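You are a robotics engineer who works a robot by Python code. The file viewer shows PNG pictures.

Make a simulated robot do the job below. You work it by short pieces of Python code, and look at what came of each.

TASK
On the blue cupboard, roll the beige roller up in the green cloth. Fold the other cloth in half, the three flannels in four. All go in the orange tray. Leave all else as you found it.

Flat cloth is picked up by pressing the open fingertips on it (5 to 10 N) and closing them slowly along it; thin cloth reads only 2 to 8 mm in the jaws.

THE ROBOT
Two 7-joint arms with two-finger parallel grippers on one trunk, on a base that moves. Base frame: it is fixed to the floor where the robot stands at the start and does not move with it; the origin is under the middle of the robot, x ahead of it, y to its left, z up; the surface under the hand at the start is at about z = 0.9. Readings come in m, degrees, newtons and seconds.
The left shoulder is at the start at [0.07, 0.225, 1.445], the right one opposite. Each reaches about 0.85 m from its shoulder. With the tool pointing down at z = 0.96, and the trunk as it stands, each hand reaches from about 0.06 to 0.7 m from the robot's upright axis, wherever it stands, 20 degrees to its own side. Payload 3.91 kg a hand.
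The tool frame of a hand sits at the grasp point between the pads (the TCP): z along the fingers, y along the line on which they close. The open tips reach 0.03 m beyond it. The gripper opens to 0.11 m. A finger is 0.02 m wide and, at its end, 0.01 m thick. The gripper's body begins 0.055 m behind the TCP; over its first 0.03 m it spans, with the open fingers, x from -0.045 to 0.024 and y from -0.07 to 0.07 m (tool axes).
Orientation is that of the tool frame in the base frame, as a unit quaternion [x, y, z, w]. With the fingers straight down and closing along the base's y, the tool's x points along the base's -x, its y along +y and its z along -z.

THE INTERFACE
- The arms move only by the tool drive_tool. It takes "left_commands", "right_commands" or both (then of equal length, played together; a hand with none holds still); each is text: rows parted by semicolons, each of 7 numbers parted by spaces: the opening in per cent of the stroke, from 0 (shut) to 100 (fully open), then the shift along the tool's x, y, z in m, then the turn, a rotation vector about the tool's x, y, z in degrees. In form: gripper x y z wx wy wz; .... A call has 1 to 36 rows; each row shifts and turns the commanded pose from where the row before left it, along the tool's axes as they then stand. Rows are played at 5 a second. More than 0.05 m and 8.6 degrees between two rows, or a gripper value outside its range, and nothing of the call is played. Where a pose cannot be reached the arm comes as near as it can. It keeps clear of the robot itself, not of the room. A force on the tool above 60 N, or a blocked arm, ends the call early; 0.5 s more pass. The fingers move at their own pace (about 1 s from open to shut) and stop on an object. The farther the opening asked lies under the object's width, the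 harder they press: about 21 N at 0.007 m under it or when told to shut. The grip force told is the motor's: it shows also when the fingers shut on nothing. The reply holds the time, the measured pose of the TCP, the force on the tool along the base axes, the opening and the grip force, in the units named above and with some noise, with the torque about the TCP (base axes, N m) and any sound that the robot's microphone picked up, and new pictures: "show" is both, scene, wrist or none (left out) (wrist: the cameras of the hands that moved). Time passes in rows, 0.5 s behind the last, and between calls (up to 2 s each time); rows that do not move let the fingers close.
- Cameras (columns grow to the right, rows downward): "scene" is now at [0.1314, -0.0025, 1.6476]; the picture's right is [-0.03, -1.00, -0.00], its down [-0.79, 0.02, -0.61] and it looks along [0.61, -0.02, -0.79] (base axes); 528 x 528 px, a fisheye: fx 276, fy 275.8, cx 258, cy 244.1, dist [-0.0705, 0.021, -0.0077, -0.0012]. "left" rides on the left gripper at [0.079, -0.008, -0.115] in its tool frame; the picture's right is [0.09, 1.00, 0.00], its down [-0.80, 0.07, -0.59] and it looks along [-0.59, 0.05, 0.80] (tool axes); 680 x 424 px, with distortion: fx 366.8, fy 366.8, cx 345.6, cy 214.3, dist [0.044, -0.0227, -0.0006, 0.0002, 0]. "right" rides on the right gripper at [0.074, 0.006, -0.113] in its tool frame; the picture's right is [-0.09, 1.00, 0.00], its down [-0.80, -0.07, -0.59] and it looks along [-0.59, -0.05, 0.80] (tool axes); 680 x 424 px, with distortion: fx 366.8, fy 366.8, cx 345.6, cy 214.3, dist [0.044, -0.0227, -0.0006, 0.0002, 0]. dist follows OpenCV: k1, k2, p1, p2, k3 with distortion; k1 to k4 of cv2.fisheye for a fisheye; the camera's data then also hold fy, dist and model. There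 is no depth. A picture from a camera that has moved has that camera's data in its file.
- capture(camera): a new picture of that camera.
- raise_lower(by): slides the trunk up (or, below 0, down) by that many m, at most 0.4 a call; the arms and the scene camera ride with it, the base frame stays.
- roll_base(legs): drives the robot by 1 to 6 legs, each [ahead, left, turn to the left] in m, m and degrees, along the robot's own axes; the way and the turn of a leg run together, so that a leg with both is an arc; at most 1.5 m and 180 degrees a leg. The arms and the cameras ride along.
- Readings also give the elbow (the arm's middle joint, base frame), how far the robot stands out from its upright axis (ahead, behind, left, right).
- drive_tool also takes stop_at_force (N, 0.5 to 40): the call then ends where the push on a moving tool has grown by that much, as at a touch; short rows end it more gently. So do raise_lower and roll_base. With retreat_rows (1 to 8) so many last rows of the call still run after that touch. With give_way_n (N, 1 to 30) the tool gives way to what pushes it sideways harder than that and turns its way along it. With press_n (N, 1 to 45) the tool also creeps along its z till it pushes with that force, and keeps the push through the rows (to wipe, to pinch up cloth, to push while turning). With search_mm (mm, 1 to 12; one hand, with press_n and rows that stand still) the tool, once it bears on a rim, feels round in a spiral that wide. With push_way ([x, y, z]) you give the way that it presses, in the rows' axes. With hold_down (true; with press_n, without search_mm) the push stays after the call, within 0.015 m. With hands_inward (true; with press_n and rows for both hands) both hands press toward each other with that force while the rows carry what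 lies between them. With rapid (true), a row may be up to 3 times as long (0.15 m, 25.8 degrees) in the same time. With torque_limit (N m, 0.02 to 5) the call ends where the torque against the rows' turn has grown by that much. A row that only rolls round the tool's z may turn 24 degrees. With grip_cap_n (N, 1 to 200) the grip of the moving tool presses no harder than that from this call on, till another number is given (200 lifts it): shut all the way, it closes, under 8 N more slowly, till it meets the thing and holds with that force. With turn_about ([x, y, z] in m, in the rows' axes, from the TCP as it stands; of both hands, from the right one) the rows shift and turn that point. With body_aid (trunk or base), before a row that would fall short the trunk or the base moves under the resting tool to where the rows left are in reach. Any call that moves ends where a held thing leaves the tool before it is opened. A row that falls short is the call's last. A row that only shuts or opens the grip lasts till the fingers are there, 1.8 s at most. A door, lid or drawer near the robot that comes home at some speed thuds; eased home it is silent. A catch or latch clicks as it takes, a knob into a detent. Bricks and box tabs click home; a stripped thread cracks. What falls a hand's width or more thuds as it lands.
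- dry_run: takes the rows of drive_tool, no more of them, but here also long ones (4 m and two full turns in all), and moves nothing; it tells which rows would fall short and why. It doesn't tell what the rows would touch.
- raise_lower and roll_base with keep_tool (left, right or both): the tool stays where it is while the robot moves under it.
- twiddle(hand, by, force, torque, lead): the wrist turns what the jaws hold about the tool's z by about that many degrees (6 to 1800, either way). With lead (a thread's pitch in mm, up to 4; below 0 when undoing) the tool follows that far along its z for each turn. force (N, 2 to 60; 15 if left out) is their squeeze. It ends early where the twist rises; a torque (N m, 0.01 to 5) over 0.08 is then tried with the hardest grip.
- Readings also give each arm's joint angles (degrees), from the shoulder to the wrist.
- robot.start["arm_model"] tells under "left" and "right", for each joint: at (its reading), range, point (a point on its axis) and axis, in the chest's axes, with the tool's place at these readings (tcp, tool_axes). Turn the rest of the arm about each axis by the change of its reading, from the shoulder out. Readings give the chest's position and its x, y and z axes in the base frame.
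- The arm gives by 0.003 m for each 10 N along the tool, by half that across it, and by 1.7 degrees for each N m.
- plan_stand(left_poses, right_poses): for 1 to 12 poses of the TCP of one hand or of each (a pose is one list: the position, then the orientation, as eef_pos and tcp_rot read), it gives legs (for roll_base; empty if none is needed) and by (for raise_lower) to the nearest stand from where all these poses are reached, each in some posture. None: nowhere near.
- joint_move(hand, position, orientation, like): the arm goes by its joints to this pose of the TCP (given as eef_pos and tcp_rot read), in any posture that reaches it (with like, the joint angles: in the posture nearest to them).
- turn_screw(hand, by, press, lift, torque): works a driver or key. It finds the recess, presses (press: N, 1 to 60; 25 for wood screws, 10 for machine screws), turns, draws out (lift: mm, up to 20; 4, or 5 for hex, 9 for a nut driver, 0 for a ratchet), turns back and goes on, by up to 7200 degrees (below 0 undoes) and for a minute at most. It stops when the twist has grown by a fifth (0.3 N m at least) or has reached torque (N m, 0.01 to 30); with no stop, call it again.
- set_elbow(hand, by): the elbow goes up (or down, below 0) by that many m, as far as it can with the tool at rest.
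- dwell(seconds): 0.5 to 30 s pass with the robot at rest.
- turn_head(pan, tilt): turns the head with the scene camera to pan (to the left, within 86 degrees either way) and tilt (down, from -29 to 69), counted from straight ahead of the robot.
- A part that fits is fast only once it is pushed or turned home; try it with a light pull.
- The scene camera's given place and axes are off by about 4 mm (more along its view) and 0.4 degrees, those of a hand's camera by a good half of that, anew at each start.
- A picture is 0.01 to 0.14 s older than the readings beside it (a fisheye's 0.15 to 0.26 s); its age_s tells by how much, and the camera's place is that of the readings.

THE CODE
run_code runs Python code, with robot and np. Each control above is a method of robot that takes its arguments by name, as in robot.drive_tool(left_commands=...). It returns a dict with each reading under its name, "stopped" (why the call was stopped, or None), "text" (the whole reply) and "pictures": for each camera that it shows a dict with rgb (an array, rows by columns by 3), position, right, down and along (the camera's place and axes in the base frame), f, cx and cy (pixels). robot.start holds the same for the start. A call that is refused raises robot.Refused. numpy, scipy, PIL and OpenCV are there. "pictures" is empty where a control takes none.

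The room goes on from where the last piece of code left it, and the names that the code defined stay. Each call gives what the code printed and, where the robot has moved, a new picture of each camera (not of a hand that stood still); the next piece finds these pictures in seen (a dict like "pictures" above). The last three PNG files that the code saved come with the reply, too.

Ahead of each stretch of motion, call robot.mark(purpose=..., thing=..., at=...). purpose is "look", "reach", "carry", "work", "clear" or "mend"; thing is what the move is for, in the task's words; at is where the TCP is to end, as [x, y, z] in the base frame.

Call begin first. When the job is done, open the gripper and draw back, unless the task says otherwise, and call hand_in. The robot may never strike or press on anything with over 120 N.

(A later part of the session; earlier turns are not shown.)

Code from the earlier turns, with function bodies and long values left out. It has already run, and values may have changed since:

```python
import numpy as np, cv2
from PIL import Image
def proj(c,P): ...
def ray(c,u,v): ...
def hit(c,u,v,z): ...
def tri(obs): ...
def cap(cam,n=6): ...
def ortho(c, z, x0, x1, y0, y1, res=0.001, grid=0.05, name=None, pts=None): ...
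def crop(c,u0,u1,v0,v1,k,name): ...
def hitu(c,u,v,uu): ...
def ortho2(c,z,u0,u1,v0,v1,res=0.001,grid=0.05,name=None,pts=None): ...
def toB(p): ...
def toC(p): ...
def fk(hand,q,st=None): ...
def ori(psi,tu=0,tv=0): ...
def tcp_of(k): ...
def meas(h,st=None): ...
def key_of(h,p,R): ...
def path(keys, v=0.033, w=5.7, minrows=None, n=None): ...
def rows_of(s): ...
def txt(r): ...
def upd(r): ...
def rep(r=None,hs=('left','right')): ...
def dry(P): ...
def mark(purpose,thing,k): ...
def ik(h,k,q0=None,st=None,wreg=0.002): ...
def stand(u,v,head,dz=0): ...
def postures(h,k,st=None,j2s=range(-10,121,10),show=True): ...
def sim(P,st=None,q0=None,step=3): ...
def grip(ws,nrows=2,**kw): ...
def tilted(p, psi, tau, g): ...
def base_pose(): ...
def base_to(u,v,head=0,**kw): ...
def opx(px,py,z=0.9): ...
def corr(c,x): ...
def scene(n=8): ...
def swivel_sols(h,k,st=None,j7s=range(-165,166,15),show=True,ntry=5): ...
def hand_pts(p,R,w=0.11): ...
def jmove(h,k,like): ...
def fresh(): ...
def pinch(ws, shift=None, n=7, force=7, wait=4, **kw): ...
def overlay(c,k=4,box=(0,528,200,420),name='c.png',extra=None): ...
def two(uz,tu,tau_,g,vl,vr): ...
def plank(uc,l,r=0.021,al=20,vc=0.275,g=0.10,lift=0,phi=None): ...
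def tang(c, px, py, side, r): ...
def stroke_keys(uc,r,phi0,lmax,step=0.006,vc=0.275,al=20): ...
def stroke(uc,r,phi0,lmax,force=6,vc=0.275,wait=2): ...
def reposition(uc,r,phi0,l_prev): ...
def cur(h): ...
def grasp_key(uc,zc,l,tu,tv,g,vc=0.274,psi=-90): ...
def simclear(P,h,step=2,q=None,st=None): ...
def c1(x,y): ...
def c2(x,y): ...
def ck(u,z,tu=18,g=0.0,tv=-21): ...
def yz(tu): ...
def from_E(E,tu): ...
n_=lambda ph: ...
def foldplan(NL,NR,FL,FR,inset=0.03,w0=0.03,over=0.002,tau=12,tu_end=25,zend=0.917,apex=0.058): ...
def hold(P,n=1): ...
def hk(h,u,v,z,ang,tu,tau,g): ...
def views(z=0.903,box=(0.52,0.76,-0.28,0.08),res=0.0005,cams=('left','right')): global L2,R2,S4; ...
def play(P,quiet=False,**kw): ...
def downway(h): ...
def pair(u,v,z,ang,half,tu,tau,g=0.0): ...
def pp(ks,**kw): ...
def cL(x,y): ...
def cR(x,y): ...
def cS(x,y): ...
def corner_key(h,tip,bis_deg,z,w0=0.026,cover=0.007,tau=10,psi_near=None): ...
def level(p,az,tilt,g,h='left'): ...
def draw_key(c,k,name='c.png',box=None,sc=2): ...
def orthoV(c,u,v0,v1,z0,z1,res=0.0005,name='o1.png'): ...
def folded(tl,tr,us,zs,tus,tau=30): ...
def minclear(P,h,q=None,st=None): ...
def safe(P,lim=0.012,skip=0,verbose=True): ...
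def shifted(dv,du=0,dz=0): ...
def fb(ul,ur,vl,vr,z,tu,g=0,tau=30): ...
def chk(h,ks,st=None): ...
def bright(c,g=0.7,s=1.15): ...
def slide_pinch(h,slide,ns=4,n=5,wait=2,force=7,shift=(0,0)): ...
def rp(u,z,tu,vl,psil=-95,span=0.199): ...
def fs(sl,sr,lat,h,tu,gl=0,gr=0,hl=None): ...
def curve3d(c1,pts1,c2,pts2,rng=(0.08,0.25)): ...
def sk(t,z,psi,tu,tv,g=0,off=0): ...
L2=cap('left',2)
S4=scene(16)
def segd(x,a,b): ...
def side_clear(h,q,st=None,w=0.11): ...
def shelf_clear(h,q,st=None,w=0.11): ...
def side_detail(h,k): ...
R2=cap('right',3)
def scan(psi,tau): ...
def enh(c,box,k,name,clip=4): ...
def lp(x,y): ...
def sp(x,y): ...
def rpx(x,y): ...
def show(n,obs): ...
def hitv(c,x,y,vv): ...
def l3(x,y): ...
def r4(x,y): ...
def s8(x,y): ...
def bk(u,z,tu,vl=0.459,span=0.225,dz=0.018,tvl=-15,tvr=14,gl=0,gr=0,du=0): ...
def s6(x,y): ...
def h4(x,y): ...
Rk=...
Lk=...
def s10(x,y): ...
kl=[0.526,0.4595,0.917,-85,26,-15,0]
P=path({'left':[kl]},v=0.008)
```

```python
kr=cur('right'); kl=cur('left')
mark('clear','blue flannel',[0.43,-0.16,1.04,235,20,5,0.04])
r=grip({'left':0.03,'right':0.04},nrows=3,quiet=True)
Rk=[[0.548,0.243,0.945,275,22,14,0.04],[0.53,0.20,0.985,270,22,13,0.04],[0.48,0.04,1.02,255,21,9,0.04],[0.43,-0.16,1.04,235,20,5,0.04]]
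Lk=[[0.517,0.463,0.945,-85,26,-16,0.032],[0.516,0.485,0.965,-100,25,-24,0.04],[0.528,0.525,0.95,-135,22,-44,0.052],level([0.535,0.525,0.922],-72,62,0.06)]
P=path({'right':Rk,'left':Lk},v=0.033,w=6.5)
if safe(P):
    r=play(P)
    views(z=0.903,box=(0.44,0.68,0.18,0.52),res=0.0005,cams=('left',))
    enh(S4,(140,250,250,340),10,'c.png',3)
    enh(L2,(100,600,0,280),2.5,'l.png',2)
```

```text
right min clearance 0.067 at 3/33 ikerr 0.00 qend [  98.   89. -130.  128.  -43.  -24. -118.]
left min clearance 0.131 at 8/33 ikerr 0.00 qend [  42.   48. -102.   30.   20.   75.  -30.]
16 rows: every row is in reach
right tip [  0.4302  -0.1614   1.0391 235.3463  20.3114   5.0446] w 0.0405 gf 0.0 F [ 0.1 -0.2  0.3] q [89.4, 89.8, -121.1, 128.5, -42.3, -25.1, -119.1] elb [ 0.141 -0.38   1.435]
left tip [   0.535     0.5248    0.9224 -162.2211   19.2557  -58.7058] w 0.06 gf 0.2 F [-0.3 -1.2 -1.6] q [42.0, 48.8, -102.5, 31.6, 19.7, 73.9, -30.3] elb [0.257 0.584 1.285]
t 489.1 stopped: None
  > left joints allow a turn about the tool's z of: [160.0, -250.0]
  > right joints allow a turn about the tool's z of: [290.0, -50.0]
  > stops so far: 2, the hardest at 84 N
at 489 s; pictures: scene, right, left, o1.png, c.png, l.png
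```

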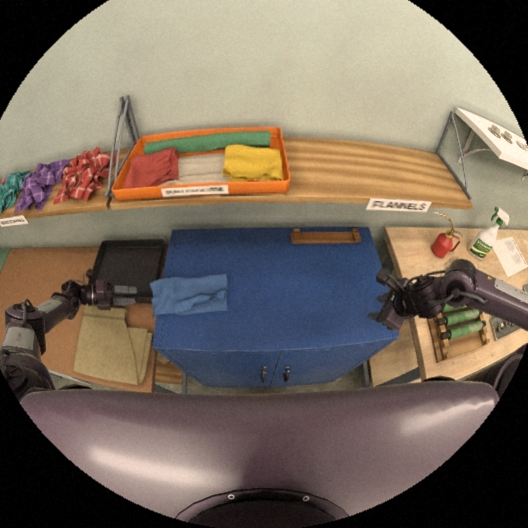

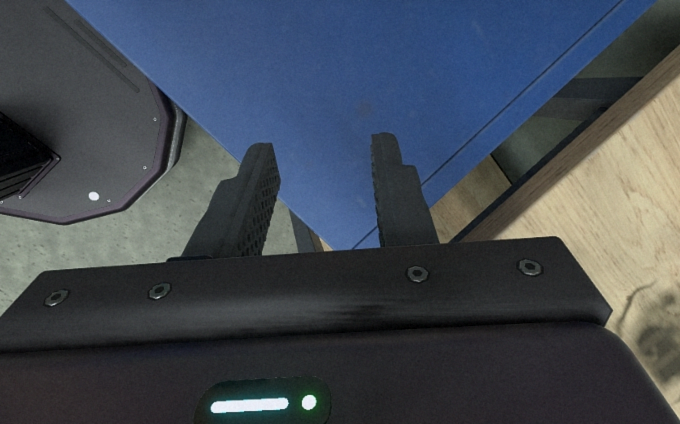

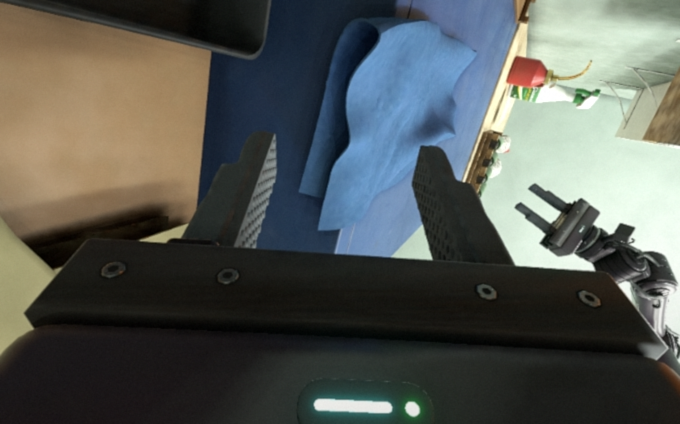

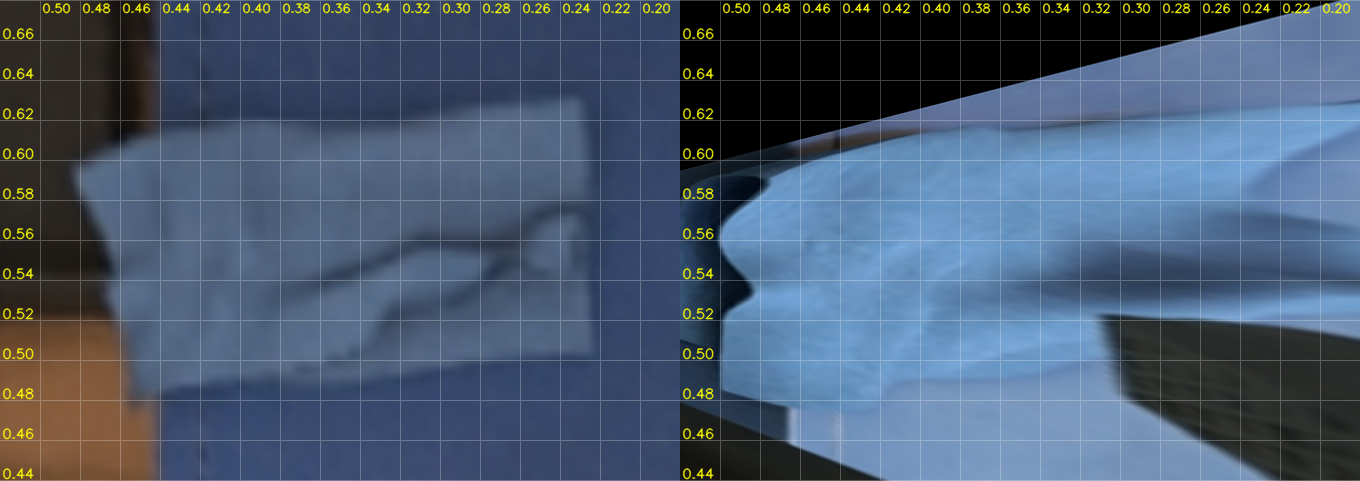

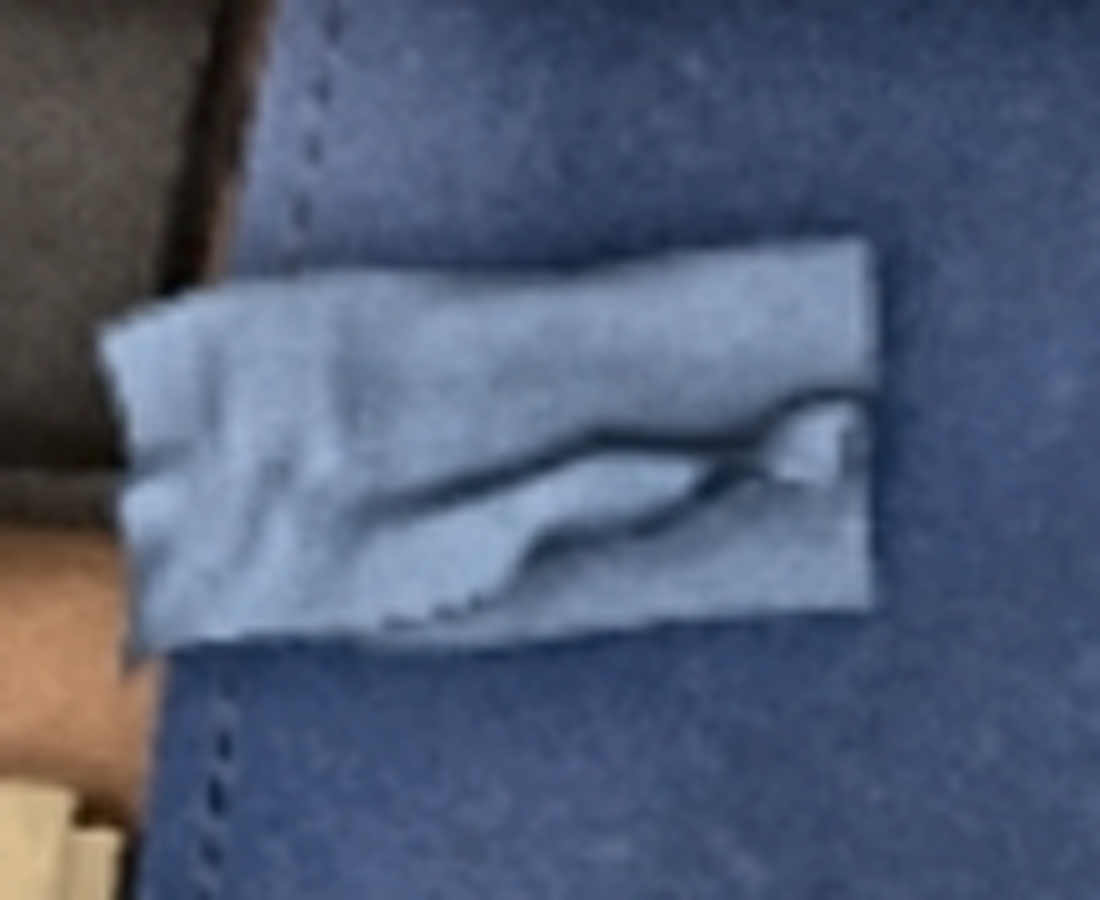

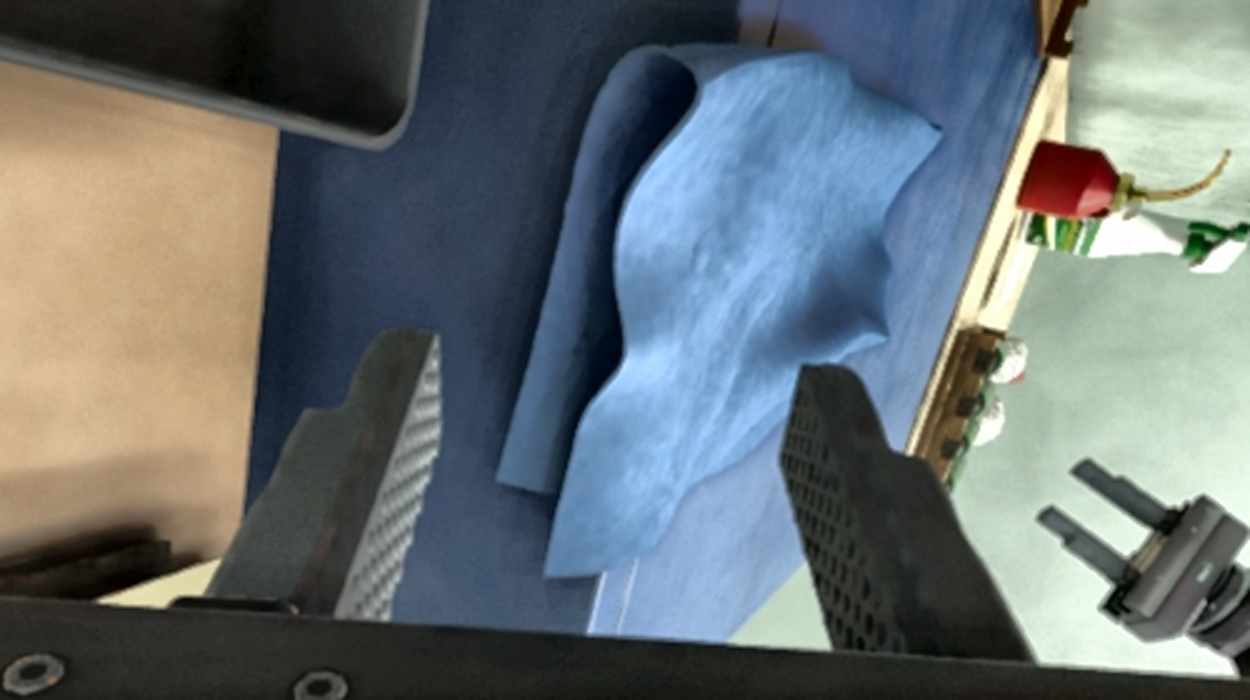

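```python
Rk=[[0.49,0.04,1.02,212,22,8,0.04],[0.56,0.22,0.985,192,24,6,0.04],[0.585,0.272,0.955,186,24,1,0.04]]
P=path({'right':Rk},v=0.036,w=6.5)
mark('mend','blue flannel',Rk[-1])
if safe(P):
    r=play(P)
    R3=cap('right',4); enh(R3,(90,590,0,280),2.6,'r.png',2.5)
```

```text
right min clearance 0.033 at 28/29 ikerr 0.00 qend [  66.  -12. -101.   51.  -56.  -34.  -39.]
14 rows: every row is in reach
right tip [  0.587    0.2723   0.955  185.8112  23.6733   0.8586] w 0.0405 gf 0.1 F [-2.1 -1.4 -2.2] q [67.0, -11.5, -102.1, 52.3, -56.8, -34.0, -37.3] elb [0.387 0.001 1.328]
t 492.7 stopped: None
  > right joints allow a turn about the tool's z of: [210.0, -90.0]
  > stops so far: 2, the hardest at 84 N
at 493 s; pictures: scene, right, r.png
```

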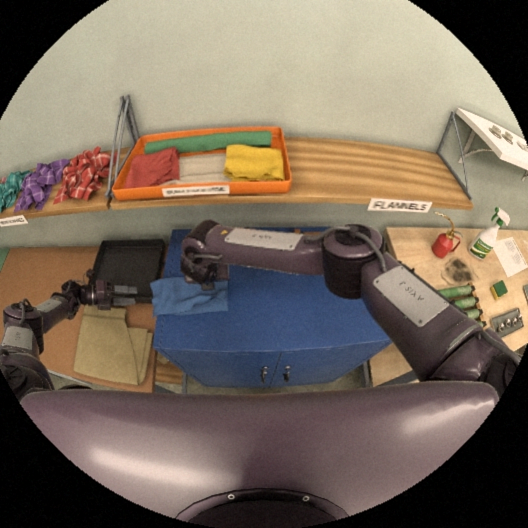

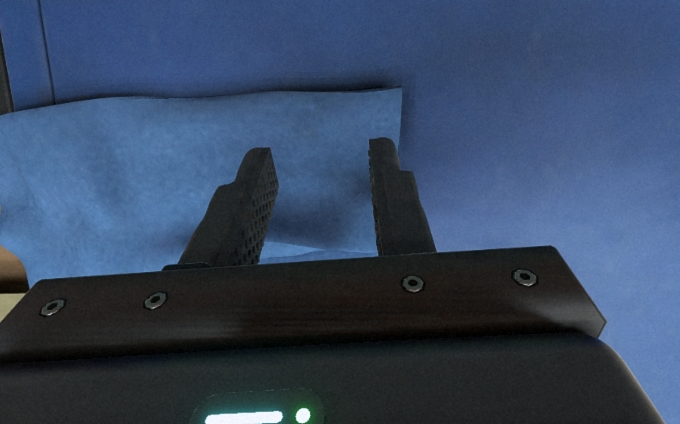

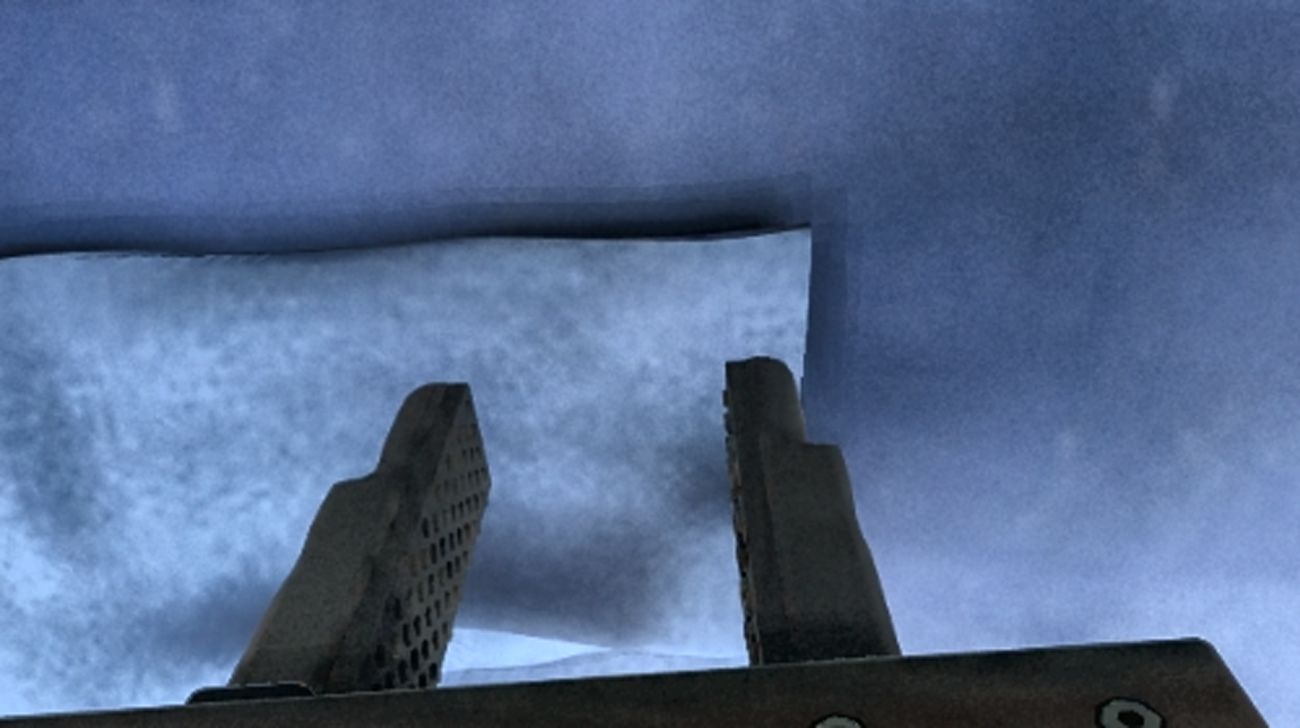

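```python
Rk=[[0.593,0.2765,0.925,185,23,0,0.055],[0.583,0.276,0.9125,185,22,0,0.055],[0.545,0.273,0.9105,185,22,0,0.055],[0.505,0.270,0.9105,185,22,0,0.055],[0.485,0.266,0.93,185,22,0,0.055],[0.485,0.255,0.965,187,22,0,0.055]]
P=path({'right':Rk},v=[0.02,0.012,0.012,0.012,0.018,0.022])
mark('mend','blue flannel',Rk[3])
if safe(P):
    r=play(P)
    R3=cap('right',4); enh(R3,(40,540,0,280),2.6,'r.png',2.5)
    L2=cap('left',3); enh(L2,(100,600,0,280),2.5,'l.png',2)
```

```text
right min clearance 0.030 at 0/27 ikerr 0.00 qend [  64.   -5. -100.   75.  -70.  -45.  -21.]
13 rows: every row is in reach
right tip [  0.4844   0.2549   0.9651 187.0729  22.2563   0.2047] w 0.0546 gf 0.0 F [ 0.  -1.3 -1. ] q [64.0, -4.7, -100.3, 75.9, -70.0, -45.2, -20.0] elb [ 0.387 -0.035  1.312]
t 495.8 stopped: None
  > right joints allow a turn about the tool's z of: [340.0, -140.0]
  > stops so far: 2, the hardest at 84 N
at 496 s; pictures: scene, right, r.png, l.png
```

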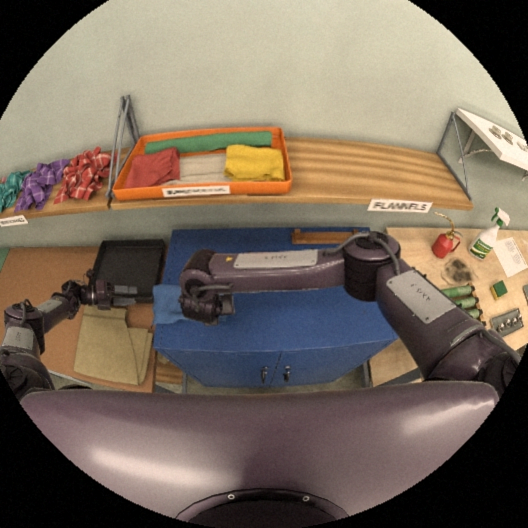

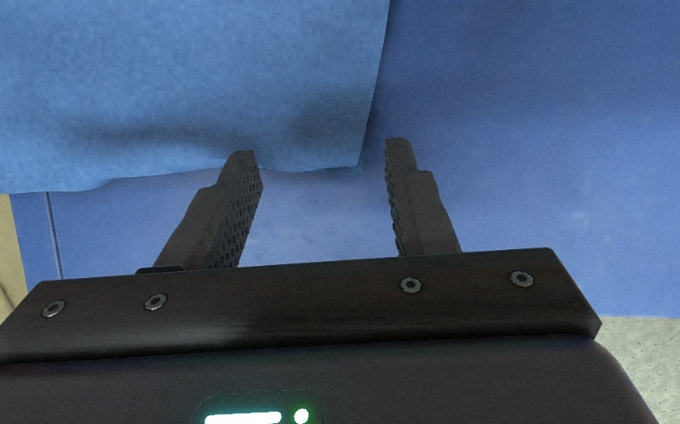

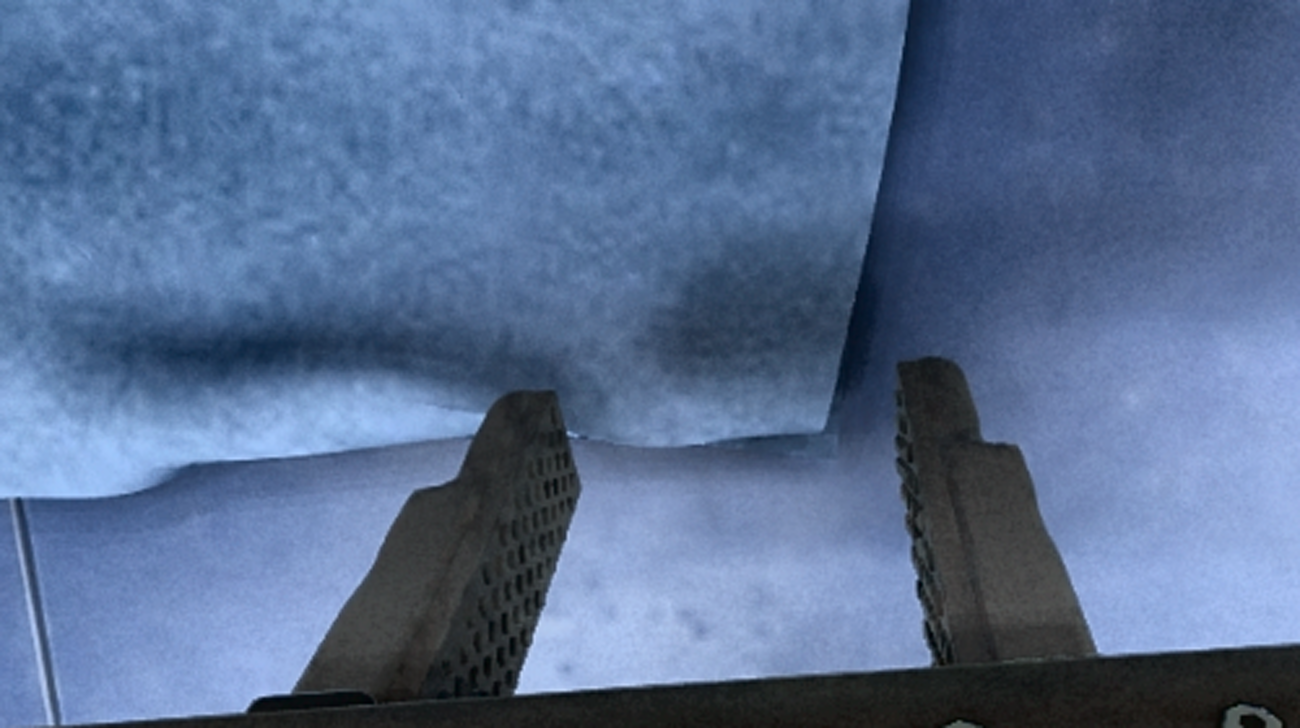

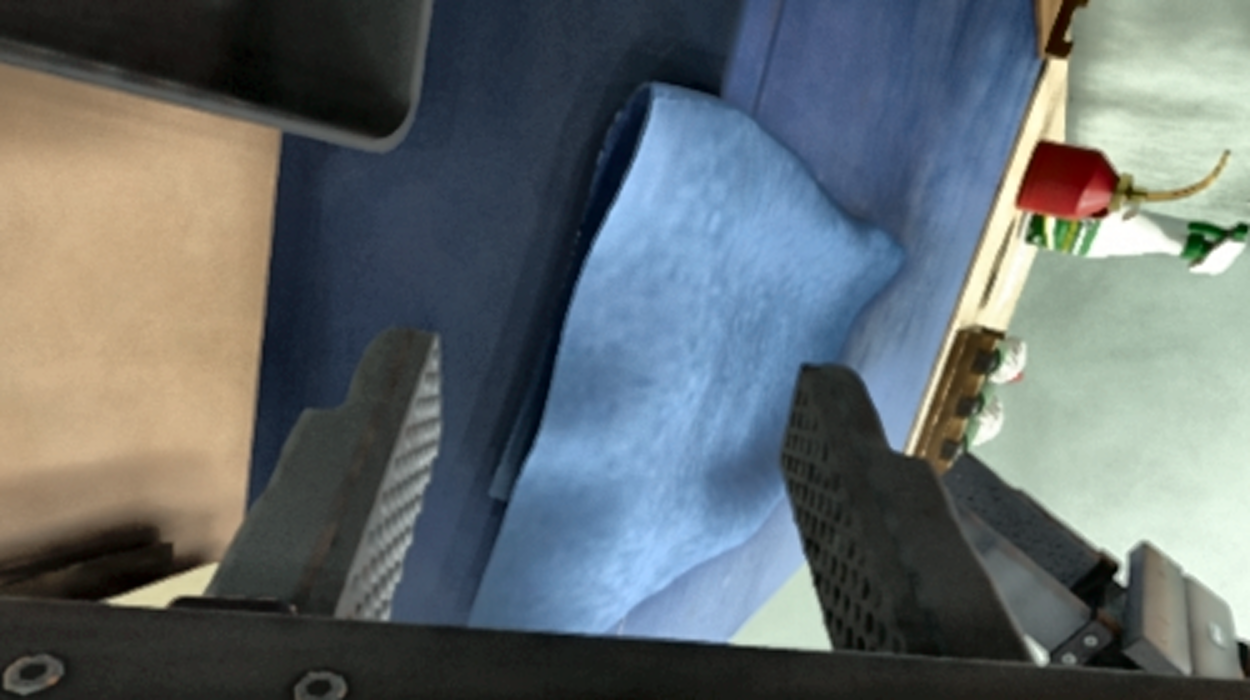

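```python
Rbefore=R3
Rk=[[0.475,0.10,0.99,175,20,12,0.05]]
P=path({'right':Rk},v=0.036,w=6.5)
mark('clear','blue flannel',Rk[-1])
if safe(P):
    r=play(P)
    S4=scene(12); enh(S4,(140,250,260,350),10,'c.png',3)
    R3=cap('right',4)
    im=np.hstack([ortho2(bright(S4),0.903,0.42,0.66,0.18,0.52,0.0005,0.02),ortho2(bright(Rbefore),0.903,0.42,0.66,0.18,0.52,0.0005,0.02)]); Image.fromarray(im).save('o1.png')
    enh(R3,(0,400,0,280),3,'r.png',2.5)
```

```text
right min clearance 0.099 at 10/11 ikerr 0.00 qend [  66.   38. -101.  111.  -48.  -39.  -28.]
5 rows: every row is in reach
right tip [  0.4741   0.1004   0.9904 175.0086  20.1551  12.0207] w 0.0505 gf 0.0 F [-1.4 -0.4  0.5] q [65.4, 38.1, -100.1, 111.5, -49.1, -40.6, -27.2] elb [ 0.347 -0.248  1.339]
t 497.3 stopped: None
  > right joints allow a turn about the tool's z of: [360.0, -170.0]
  > stops so far: 2, the hardest at 84 N
at 497 s; pictures: scene, right, c.png, o1.png, r.png
```

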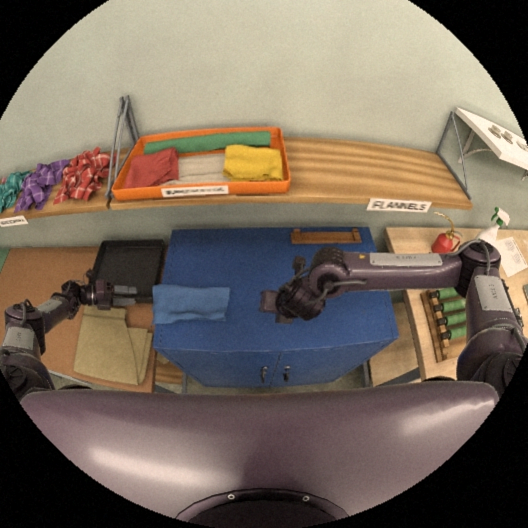

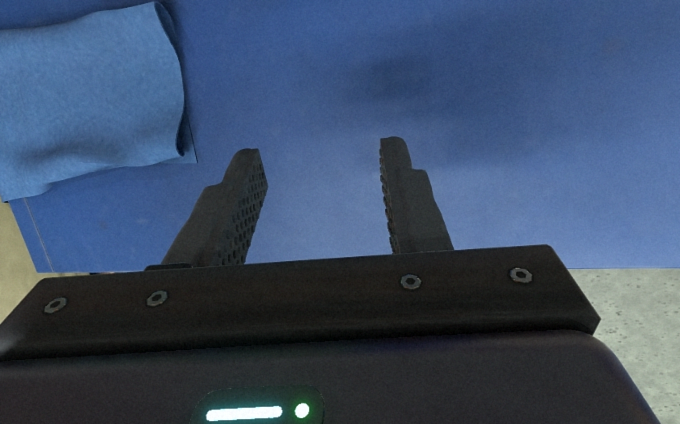

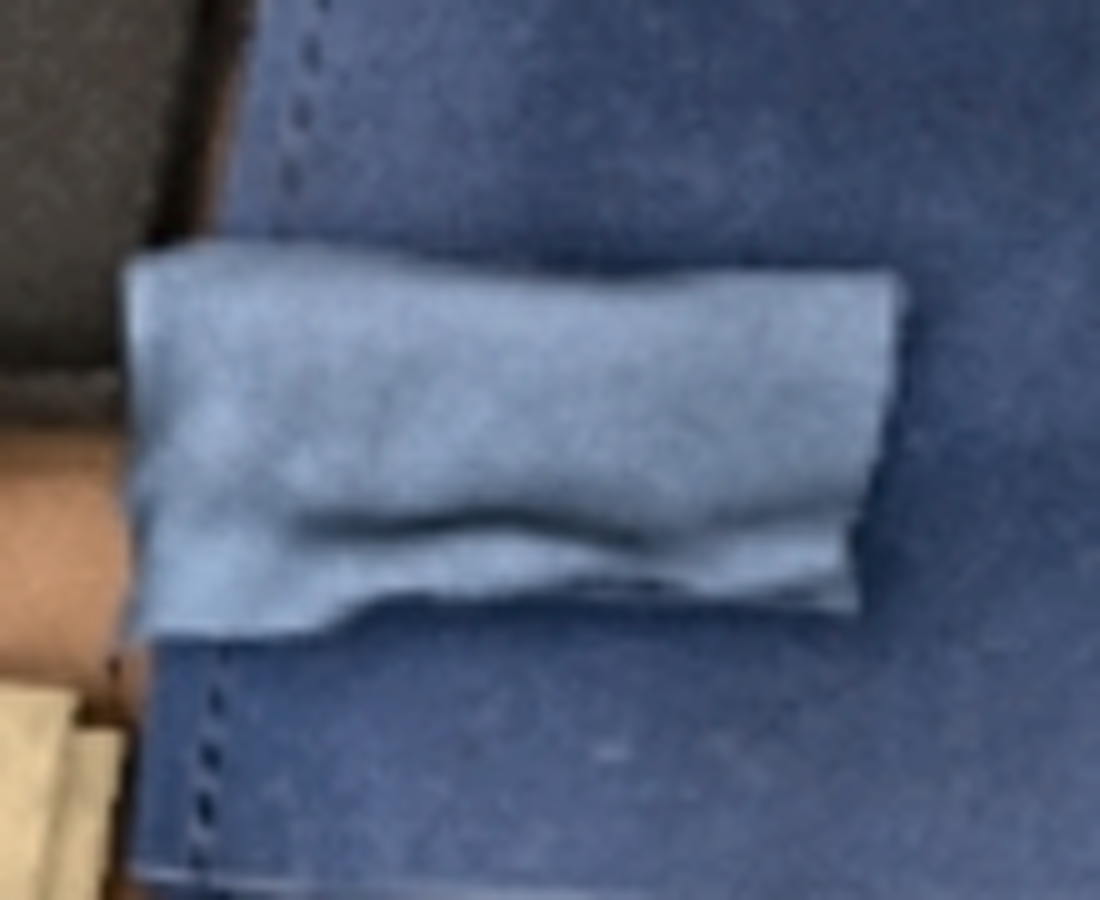

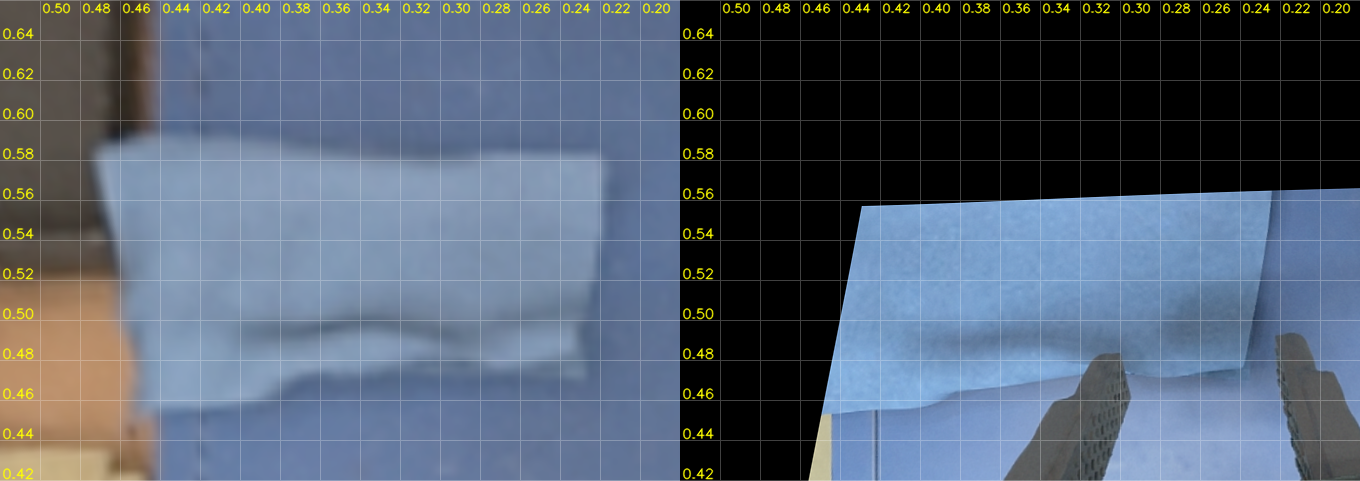

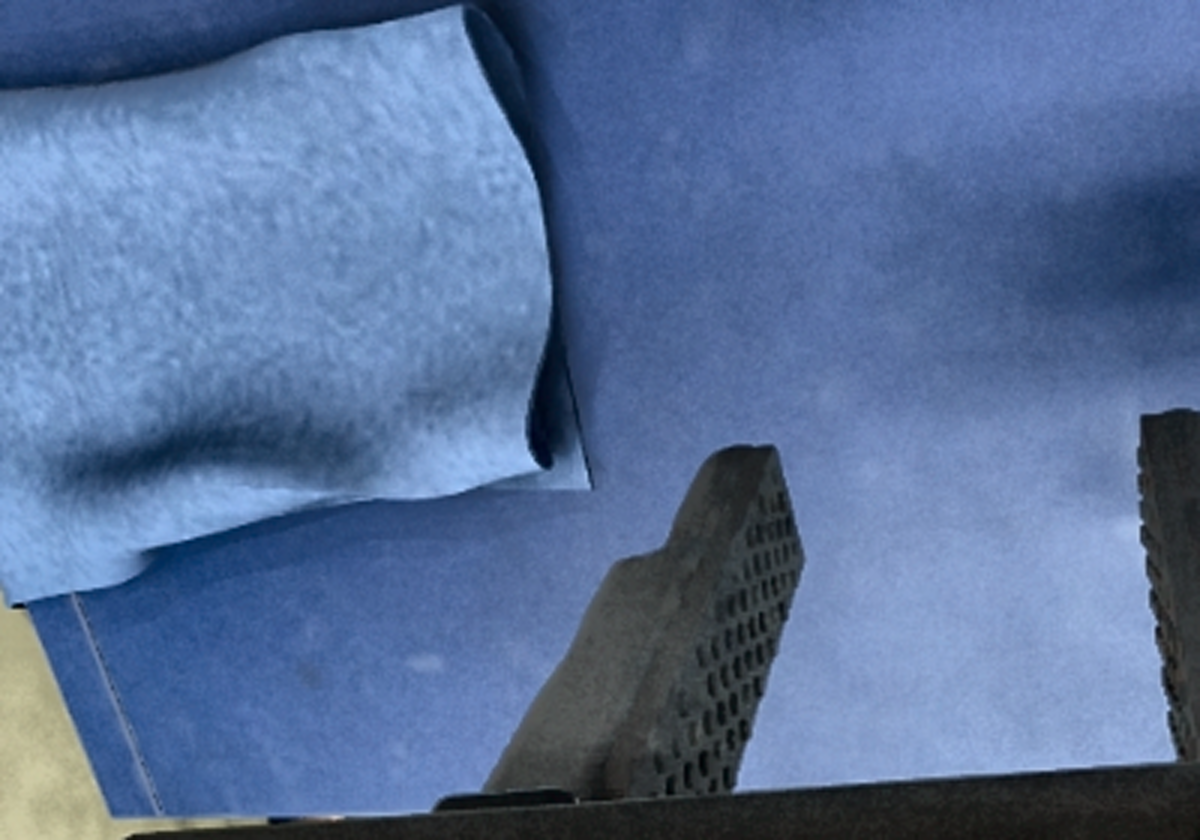

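```python
lk=level([0.452,0.51,0.915],-74,66,0.055)
P=path({'left':[lk]},v=0.025)
mark('mend','blue flannel',lk)
if safe(P):
    r=play(P)
    L2=cap('left',4); enh(L2,(150,550,0,280),3.2,'l.png',2)
```

```text
left min clearance 0.185 at 0/9 ikerr 0.00 qend [  34.   57. -101.   46.   27.   71.  -33.]
4 rows: every row is in reach
left tip [   0.4521    0.5101    0.9149 -164.2411   18.2803  -63.6242] w 0.0551 gf 0.1 F [-0.3  0.6 -0.6] q [33.9, 58.0, -101.0, 46.9, 27.2, 71.2, -33.0] elb [0.212 0.615 1.298]
t 498.6 stopped: None
  > left joints allow a turn about the tool's z of: [180.0, -290.0]
  > stops so far: 2, the hardest at 84 N
at 499 s; pictures: scene, left, l.png
```

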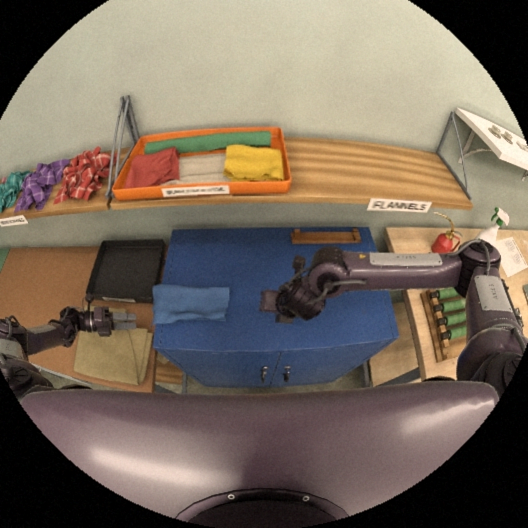

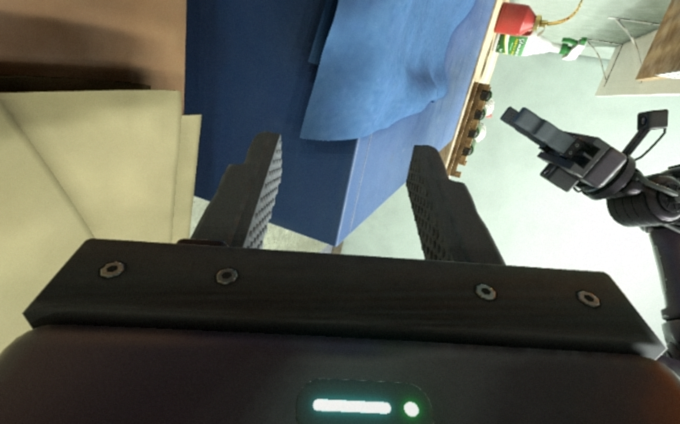

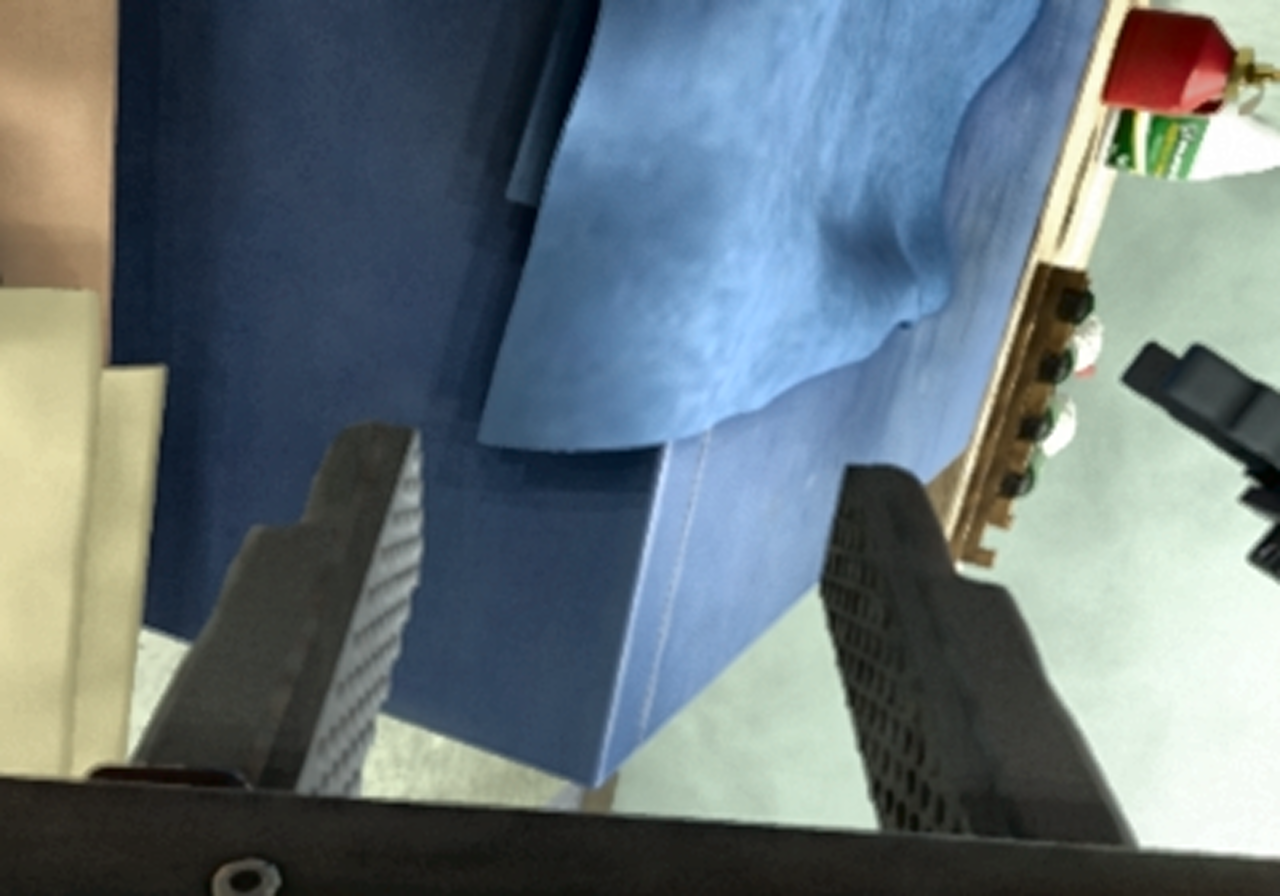

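```python
def l32(x,y): return (150+x/3.2-0.5,y/3.2-0.5)
G=cur('left')[:3]
show('A',[(L2,*l32(478,441)),(S4,153.5,323.5)])
# earlier left camera pose rebuilt from the hand's pose
def cam_at(c,k_now,k_old):
    p1,R1=tcp_of(k_now); p0,R0=tcp_of(k_old); M=R0@R1.T; d=dict(c)
    o=toC(c['position']); d['position']=toB(p0+M@(o-p1))
    for n in('right','down','along'): d[n]=toB(M@toC(np.array(c[n])))
    return d
Lold=cam_at(L2,cur('left'),[0.535,0.5248,0.9224,-162.22,19.26,-58.71,0.06])
show('D',[(L2,*l32(507,198)),(Lold,295.5,198.3)])
show('fold',[(Lold,100+650/2.5,85/2.5),(S4,140+12.5,260+26.3)])
for px in((667,441),(598,785),(640,570)): print('edge',toC(hit(L2,*l32(*px),0.8995)).round(4))
print(toC(L2['position']))
```

```text
A [0.455 0.463 0.87 ] [array([  8.7, -16.6]), array([-1.1,  3.1])] dist 0.065
D [0.486 0.47  0.868] [array([0.8, 0.3]), array([-0.6, -0.2])] dist 0.07
fold [0.589 0.475 0.892] [array([-0.2,  0.2]), array([ 0., -0.])] dist 0.143
edge [0.452  0.4557 0.8995]
edge [0.3809 0.4543 0.8995]
edge [0.4275 0.4559 0.8995]
[0.4871 0.6598 0.9658]
at 499 s; pictures: none, as the robot has not moved
```

```python
print('A',hitv(L2,*l32(478,441),0.467).round(4))
show('tray corner',[(Lold,262,52),(S4,153,300)])
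show('cloth corner',[(L2,181,91),(S4,126,308)]); show('cloth corner',[(L2,181,91),(S4,127,326)]);show('cloth corner',[(L2,181,91),(S4,146,328)])
k1=level([0.453,0.485,0.893],-75,68,0.08); k2=level([0.466,0.4405,0.893],-75,68,0.08); k3=level([0.4635,0.448,0.905],-75,68,0)
for k in(k1,k2,k3):
    p,R=tcp_of(k); print([ (p+R@np.array([x,s*k[6]/2,0.03])).round(4).tolist() for s in(-1,1) for x in(-.01,.01)])
draw_key(bright(L2),k2,'c.png',box=(150,550,0,280),sc=3)
chk('left',[k1,k2,k3])
```

```text
A [0.4452 0.467  0.8678]
tray corner [0.566 0.488 0.839] [array([-2.5,  3.9]), array([ 0.2, -0.7])] dist 0.139
cloth corner [0.488 0.567 0.886] [array([ 28.8, -58.3]), array([-2.1,  4.9])] dist 0.073
cloth corner [0.46  0.557 0.863] [array([-9.6, 23. ]), array([ 0.9, -2.3])] dist 0.07
cloth corner [0.463 0.507 0.821] [array([ 2.2, -4.9]), array([-0.3,  0.7])] dist 0.095
[[0.4395, 0.4969, 0.8559], [0.4588, 0.5021, 0.8559], [0.4472, 0.4679, 0.9301], [0.4665, 0.4731, 0.9301]]
[[0.4525, 0.4524, 0.8559], [0.4718, 0.4576, 0.8559], [0.4602, 0.4234, 0.9301], [0.4795, 0.4286, 0.9301]]
[[0.4538, 0.4454, 0.905], [0.4732, 0.4506, 0.905], [0.4538, 0.4454, 0.905], [0.4732, 0.4506, 0.905]]
[   0.453    0.485    0.893 -165.      17.6    -65.683    0.08 ] [ 31.  51. -97.  39.  26.  74. -34.] 0.0 clr 0.268 [[0.22, 0.59, 1.27], [0.34, 0.67, 1.02]]
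[   0.466    0.44     0.893 -165.      17.6    -65.683    0.08 ] [  35.   51. -102.   48.   25.   66.  -35.] 0.0 clr 0.26 [[0.23, 0.6, 1.28], [0.36, 0.64, 1.02]]
[   0.464    0.448    0.905 -165.      17.6    -65.683    0.   ] [  37.   54. -104.   51.   25.   65.  -35.] 0.0 clr 0.252 [[0.23, 0.61, 1.29], [0.35, 0.64, 1.04]]
at 499 s; pictures: c.png
```

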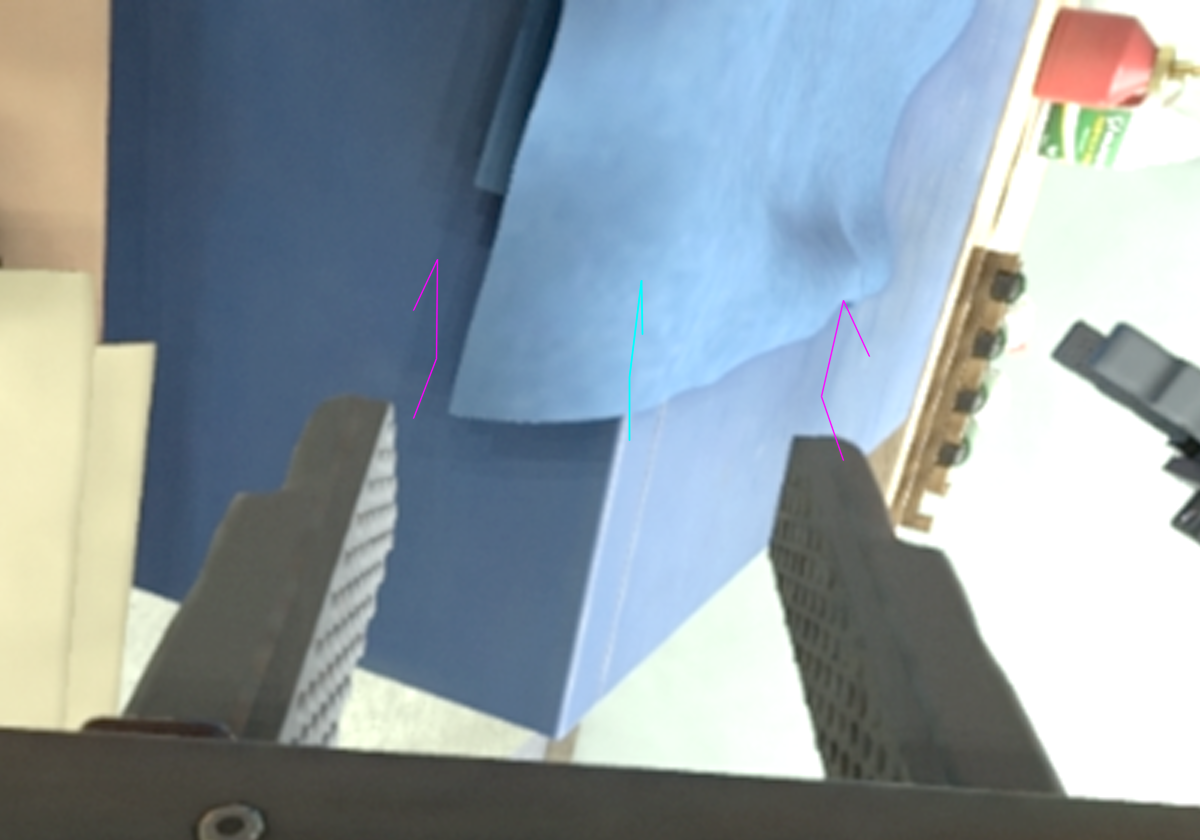

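```python
k1=level([0.451,0.487,0.893],-75,68,0.08); k2=level([0.462,0.4435,0.893],-75,68,0.08); k3=level([0.460,0.4515,0.906],-75,68,0)
P=path({'left':[k1,k2]},v=0.016,minrows=2)
mark('mend','blue flannel',k3)
if safe(P):
    r=play(P,quiet=True)
    k=cur('left'); s=np.array([k+(np.array(k3)-k)*t for t in np.linspace(0,1,7)]+[k3]*2)
    r=play({'left':s})
    L2=cap('left',3); enh(L2,(150,550,0,280),3.2,'l.png',2)
```

```text
left min clearance 0.243 at 0/11 ikerr 0.00 qend [  35.   52. -103.   48.   26.   66.  -34.]
5 rows: every row is in reach
left tip [   0.4602    0.4515    0.906  -165.2073   17.3331  -66.2277] w 0.0026 gf 20.6 F [-1.3 -1.  -2.1] q [35.8, 55.0, -103.7, 51.4, 26.6, 66.1, -34.0] elb [0.224 0.605 1.29 ]
t 502.0 stopped: None
  > left joints allow a turn about the tool's z of: [180.0, -290.0]
  > stops so far: 2, the hardest at 84 N
at 502 s; pictures: scene, left, l.png
```

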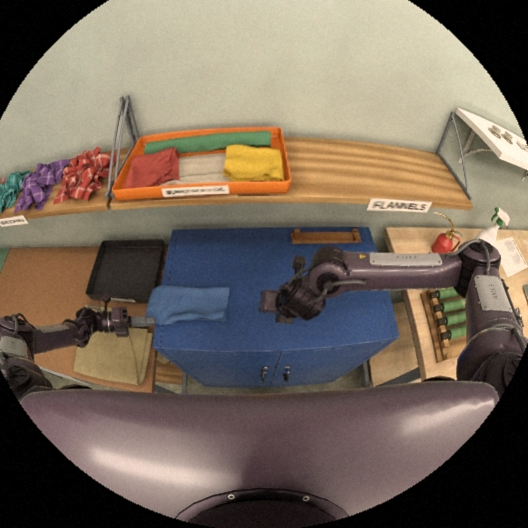

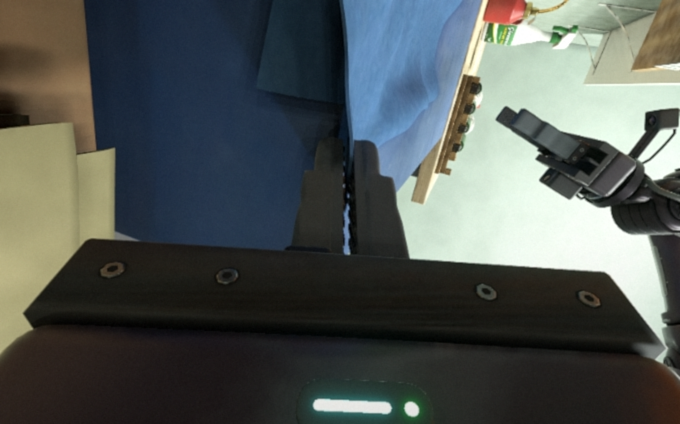

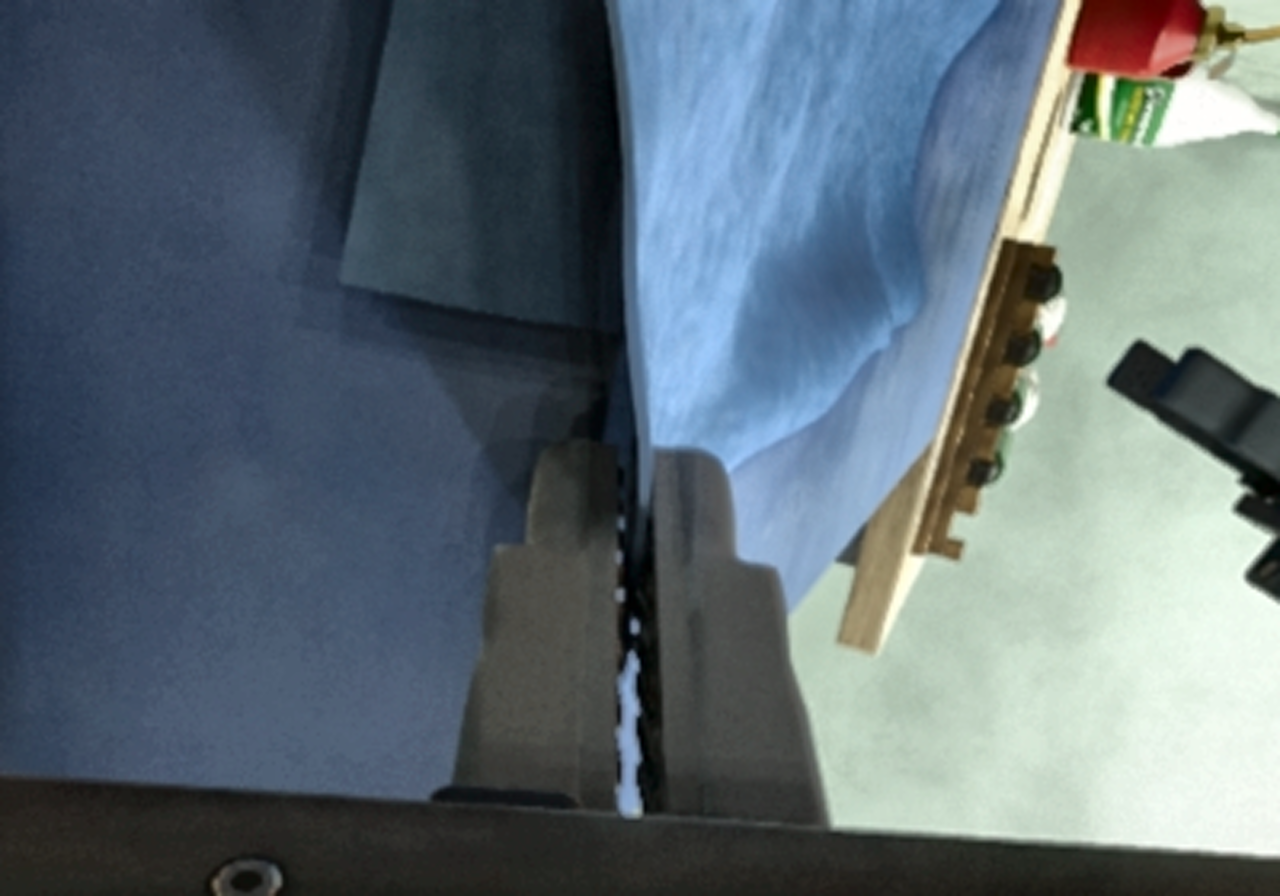

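```python
ks=[level([0.473,0.448,0.94],-75,68,0),level([0.502,0.440,0.97],-75,66,0),level([0.534,0.435,0.966],-75,66,0)]
P=path({'left':ks},v=0.018)
mark('mend','blue flannel',ks[-1])
if safe(P):
    r=play(P)
    views(z=0.903,box=(0.42,0.66,0.18,0.52),res=0.0005,cams=('right',))
    enh(S4,(140,250,260,350),10,'c.png',3)
    enh(R2,(0,400,0,280),3,'r.png',2.5)
```

```text
left min clearance 0.156 at 14/15 ikerr 0.00 qend [  54.   57. -112.   60.   17.   60.  -32.]
7 rows: every row is in reach
left tip [   0.5333    0.4352    0.9663 -164.8318   17.6924  -63.5766] w 0.0026 gf 21.0 F [-1.3  0.2 -0.6] q [55.5, 58.0, -116.1, 61.1, 21.4, 59.0, -29.7] elb [0.256 0.616 1.339]
t 503.9 stopped: None
  > left joints allow a turn about the tool's z of: [180.0, -280.0]
  > stops so far: 2, the hardest at 84 N
at 504 s; pictures: scene, left, o1.png, c.png, r.png
```

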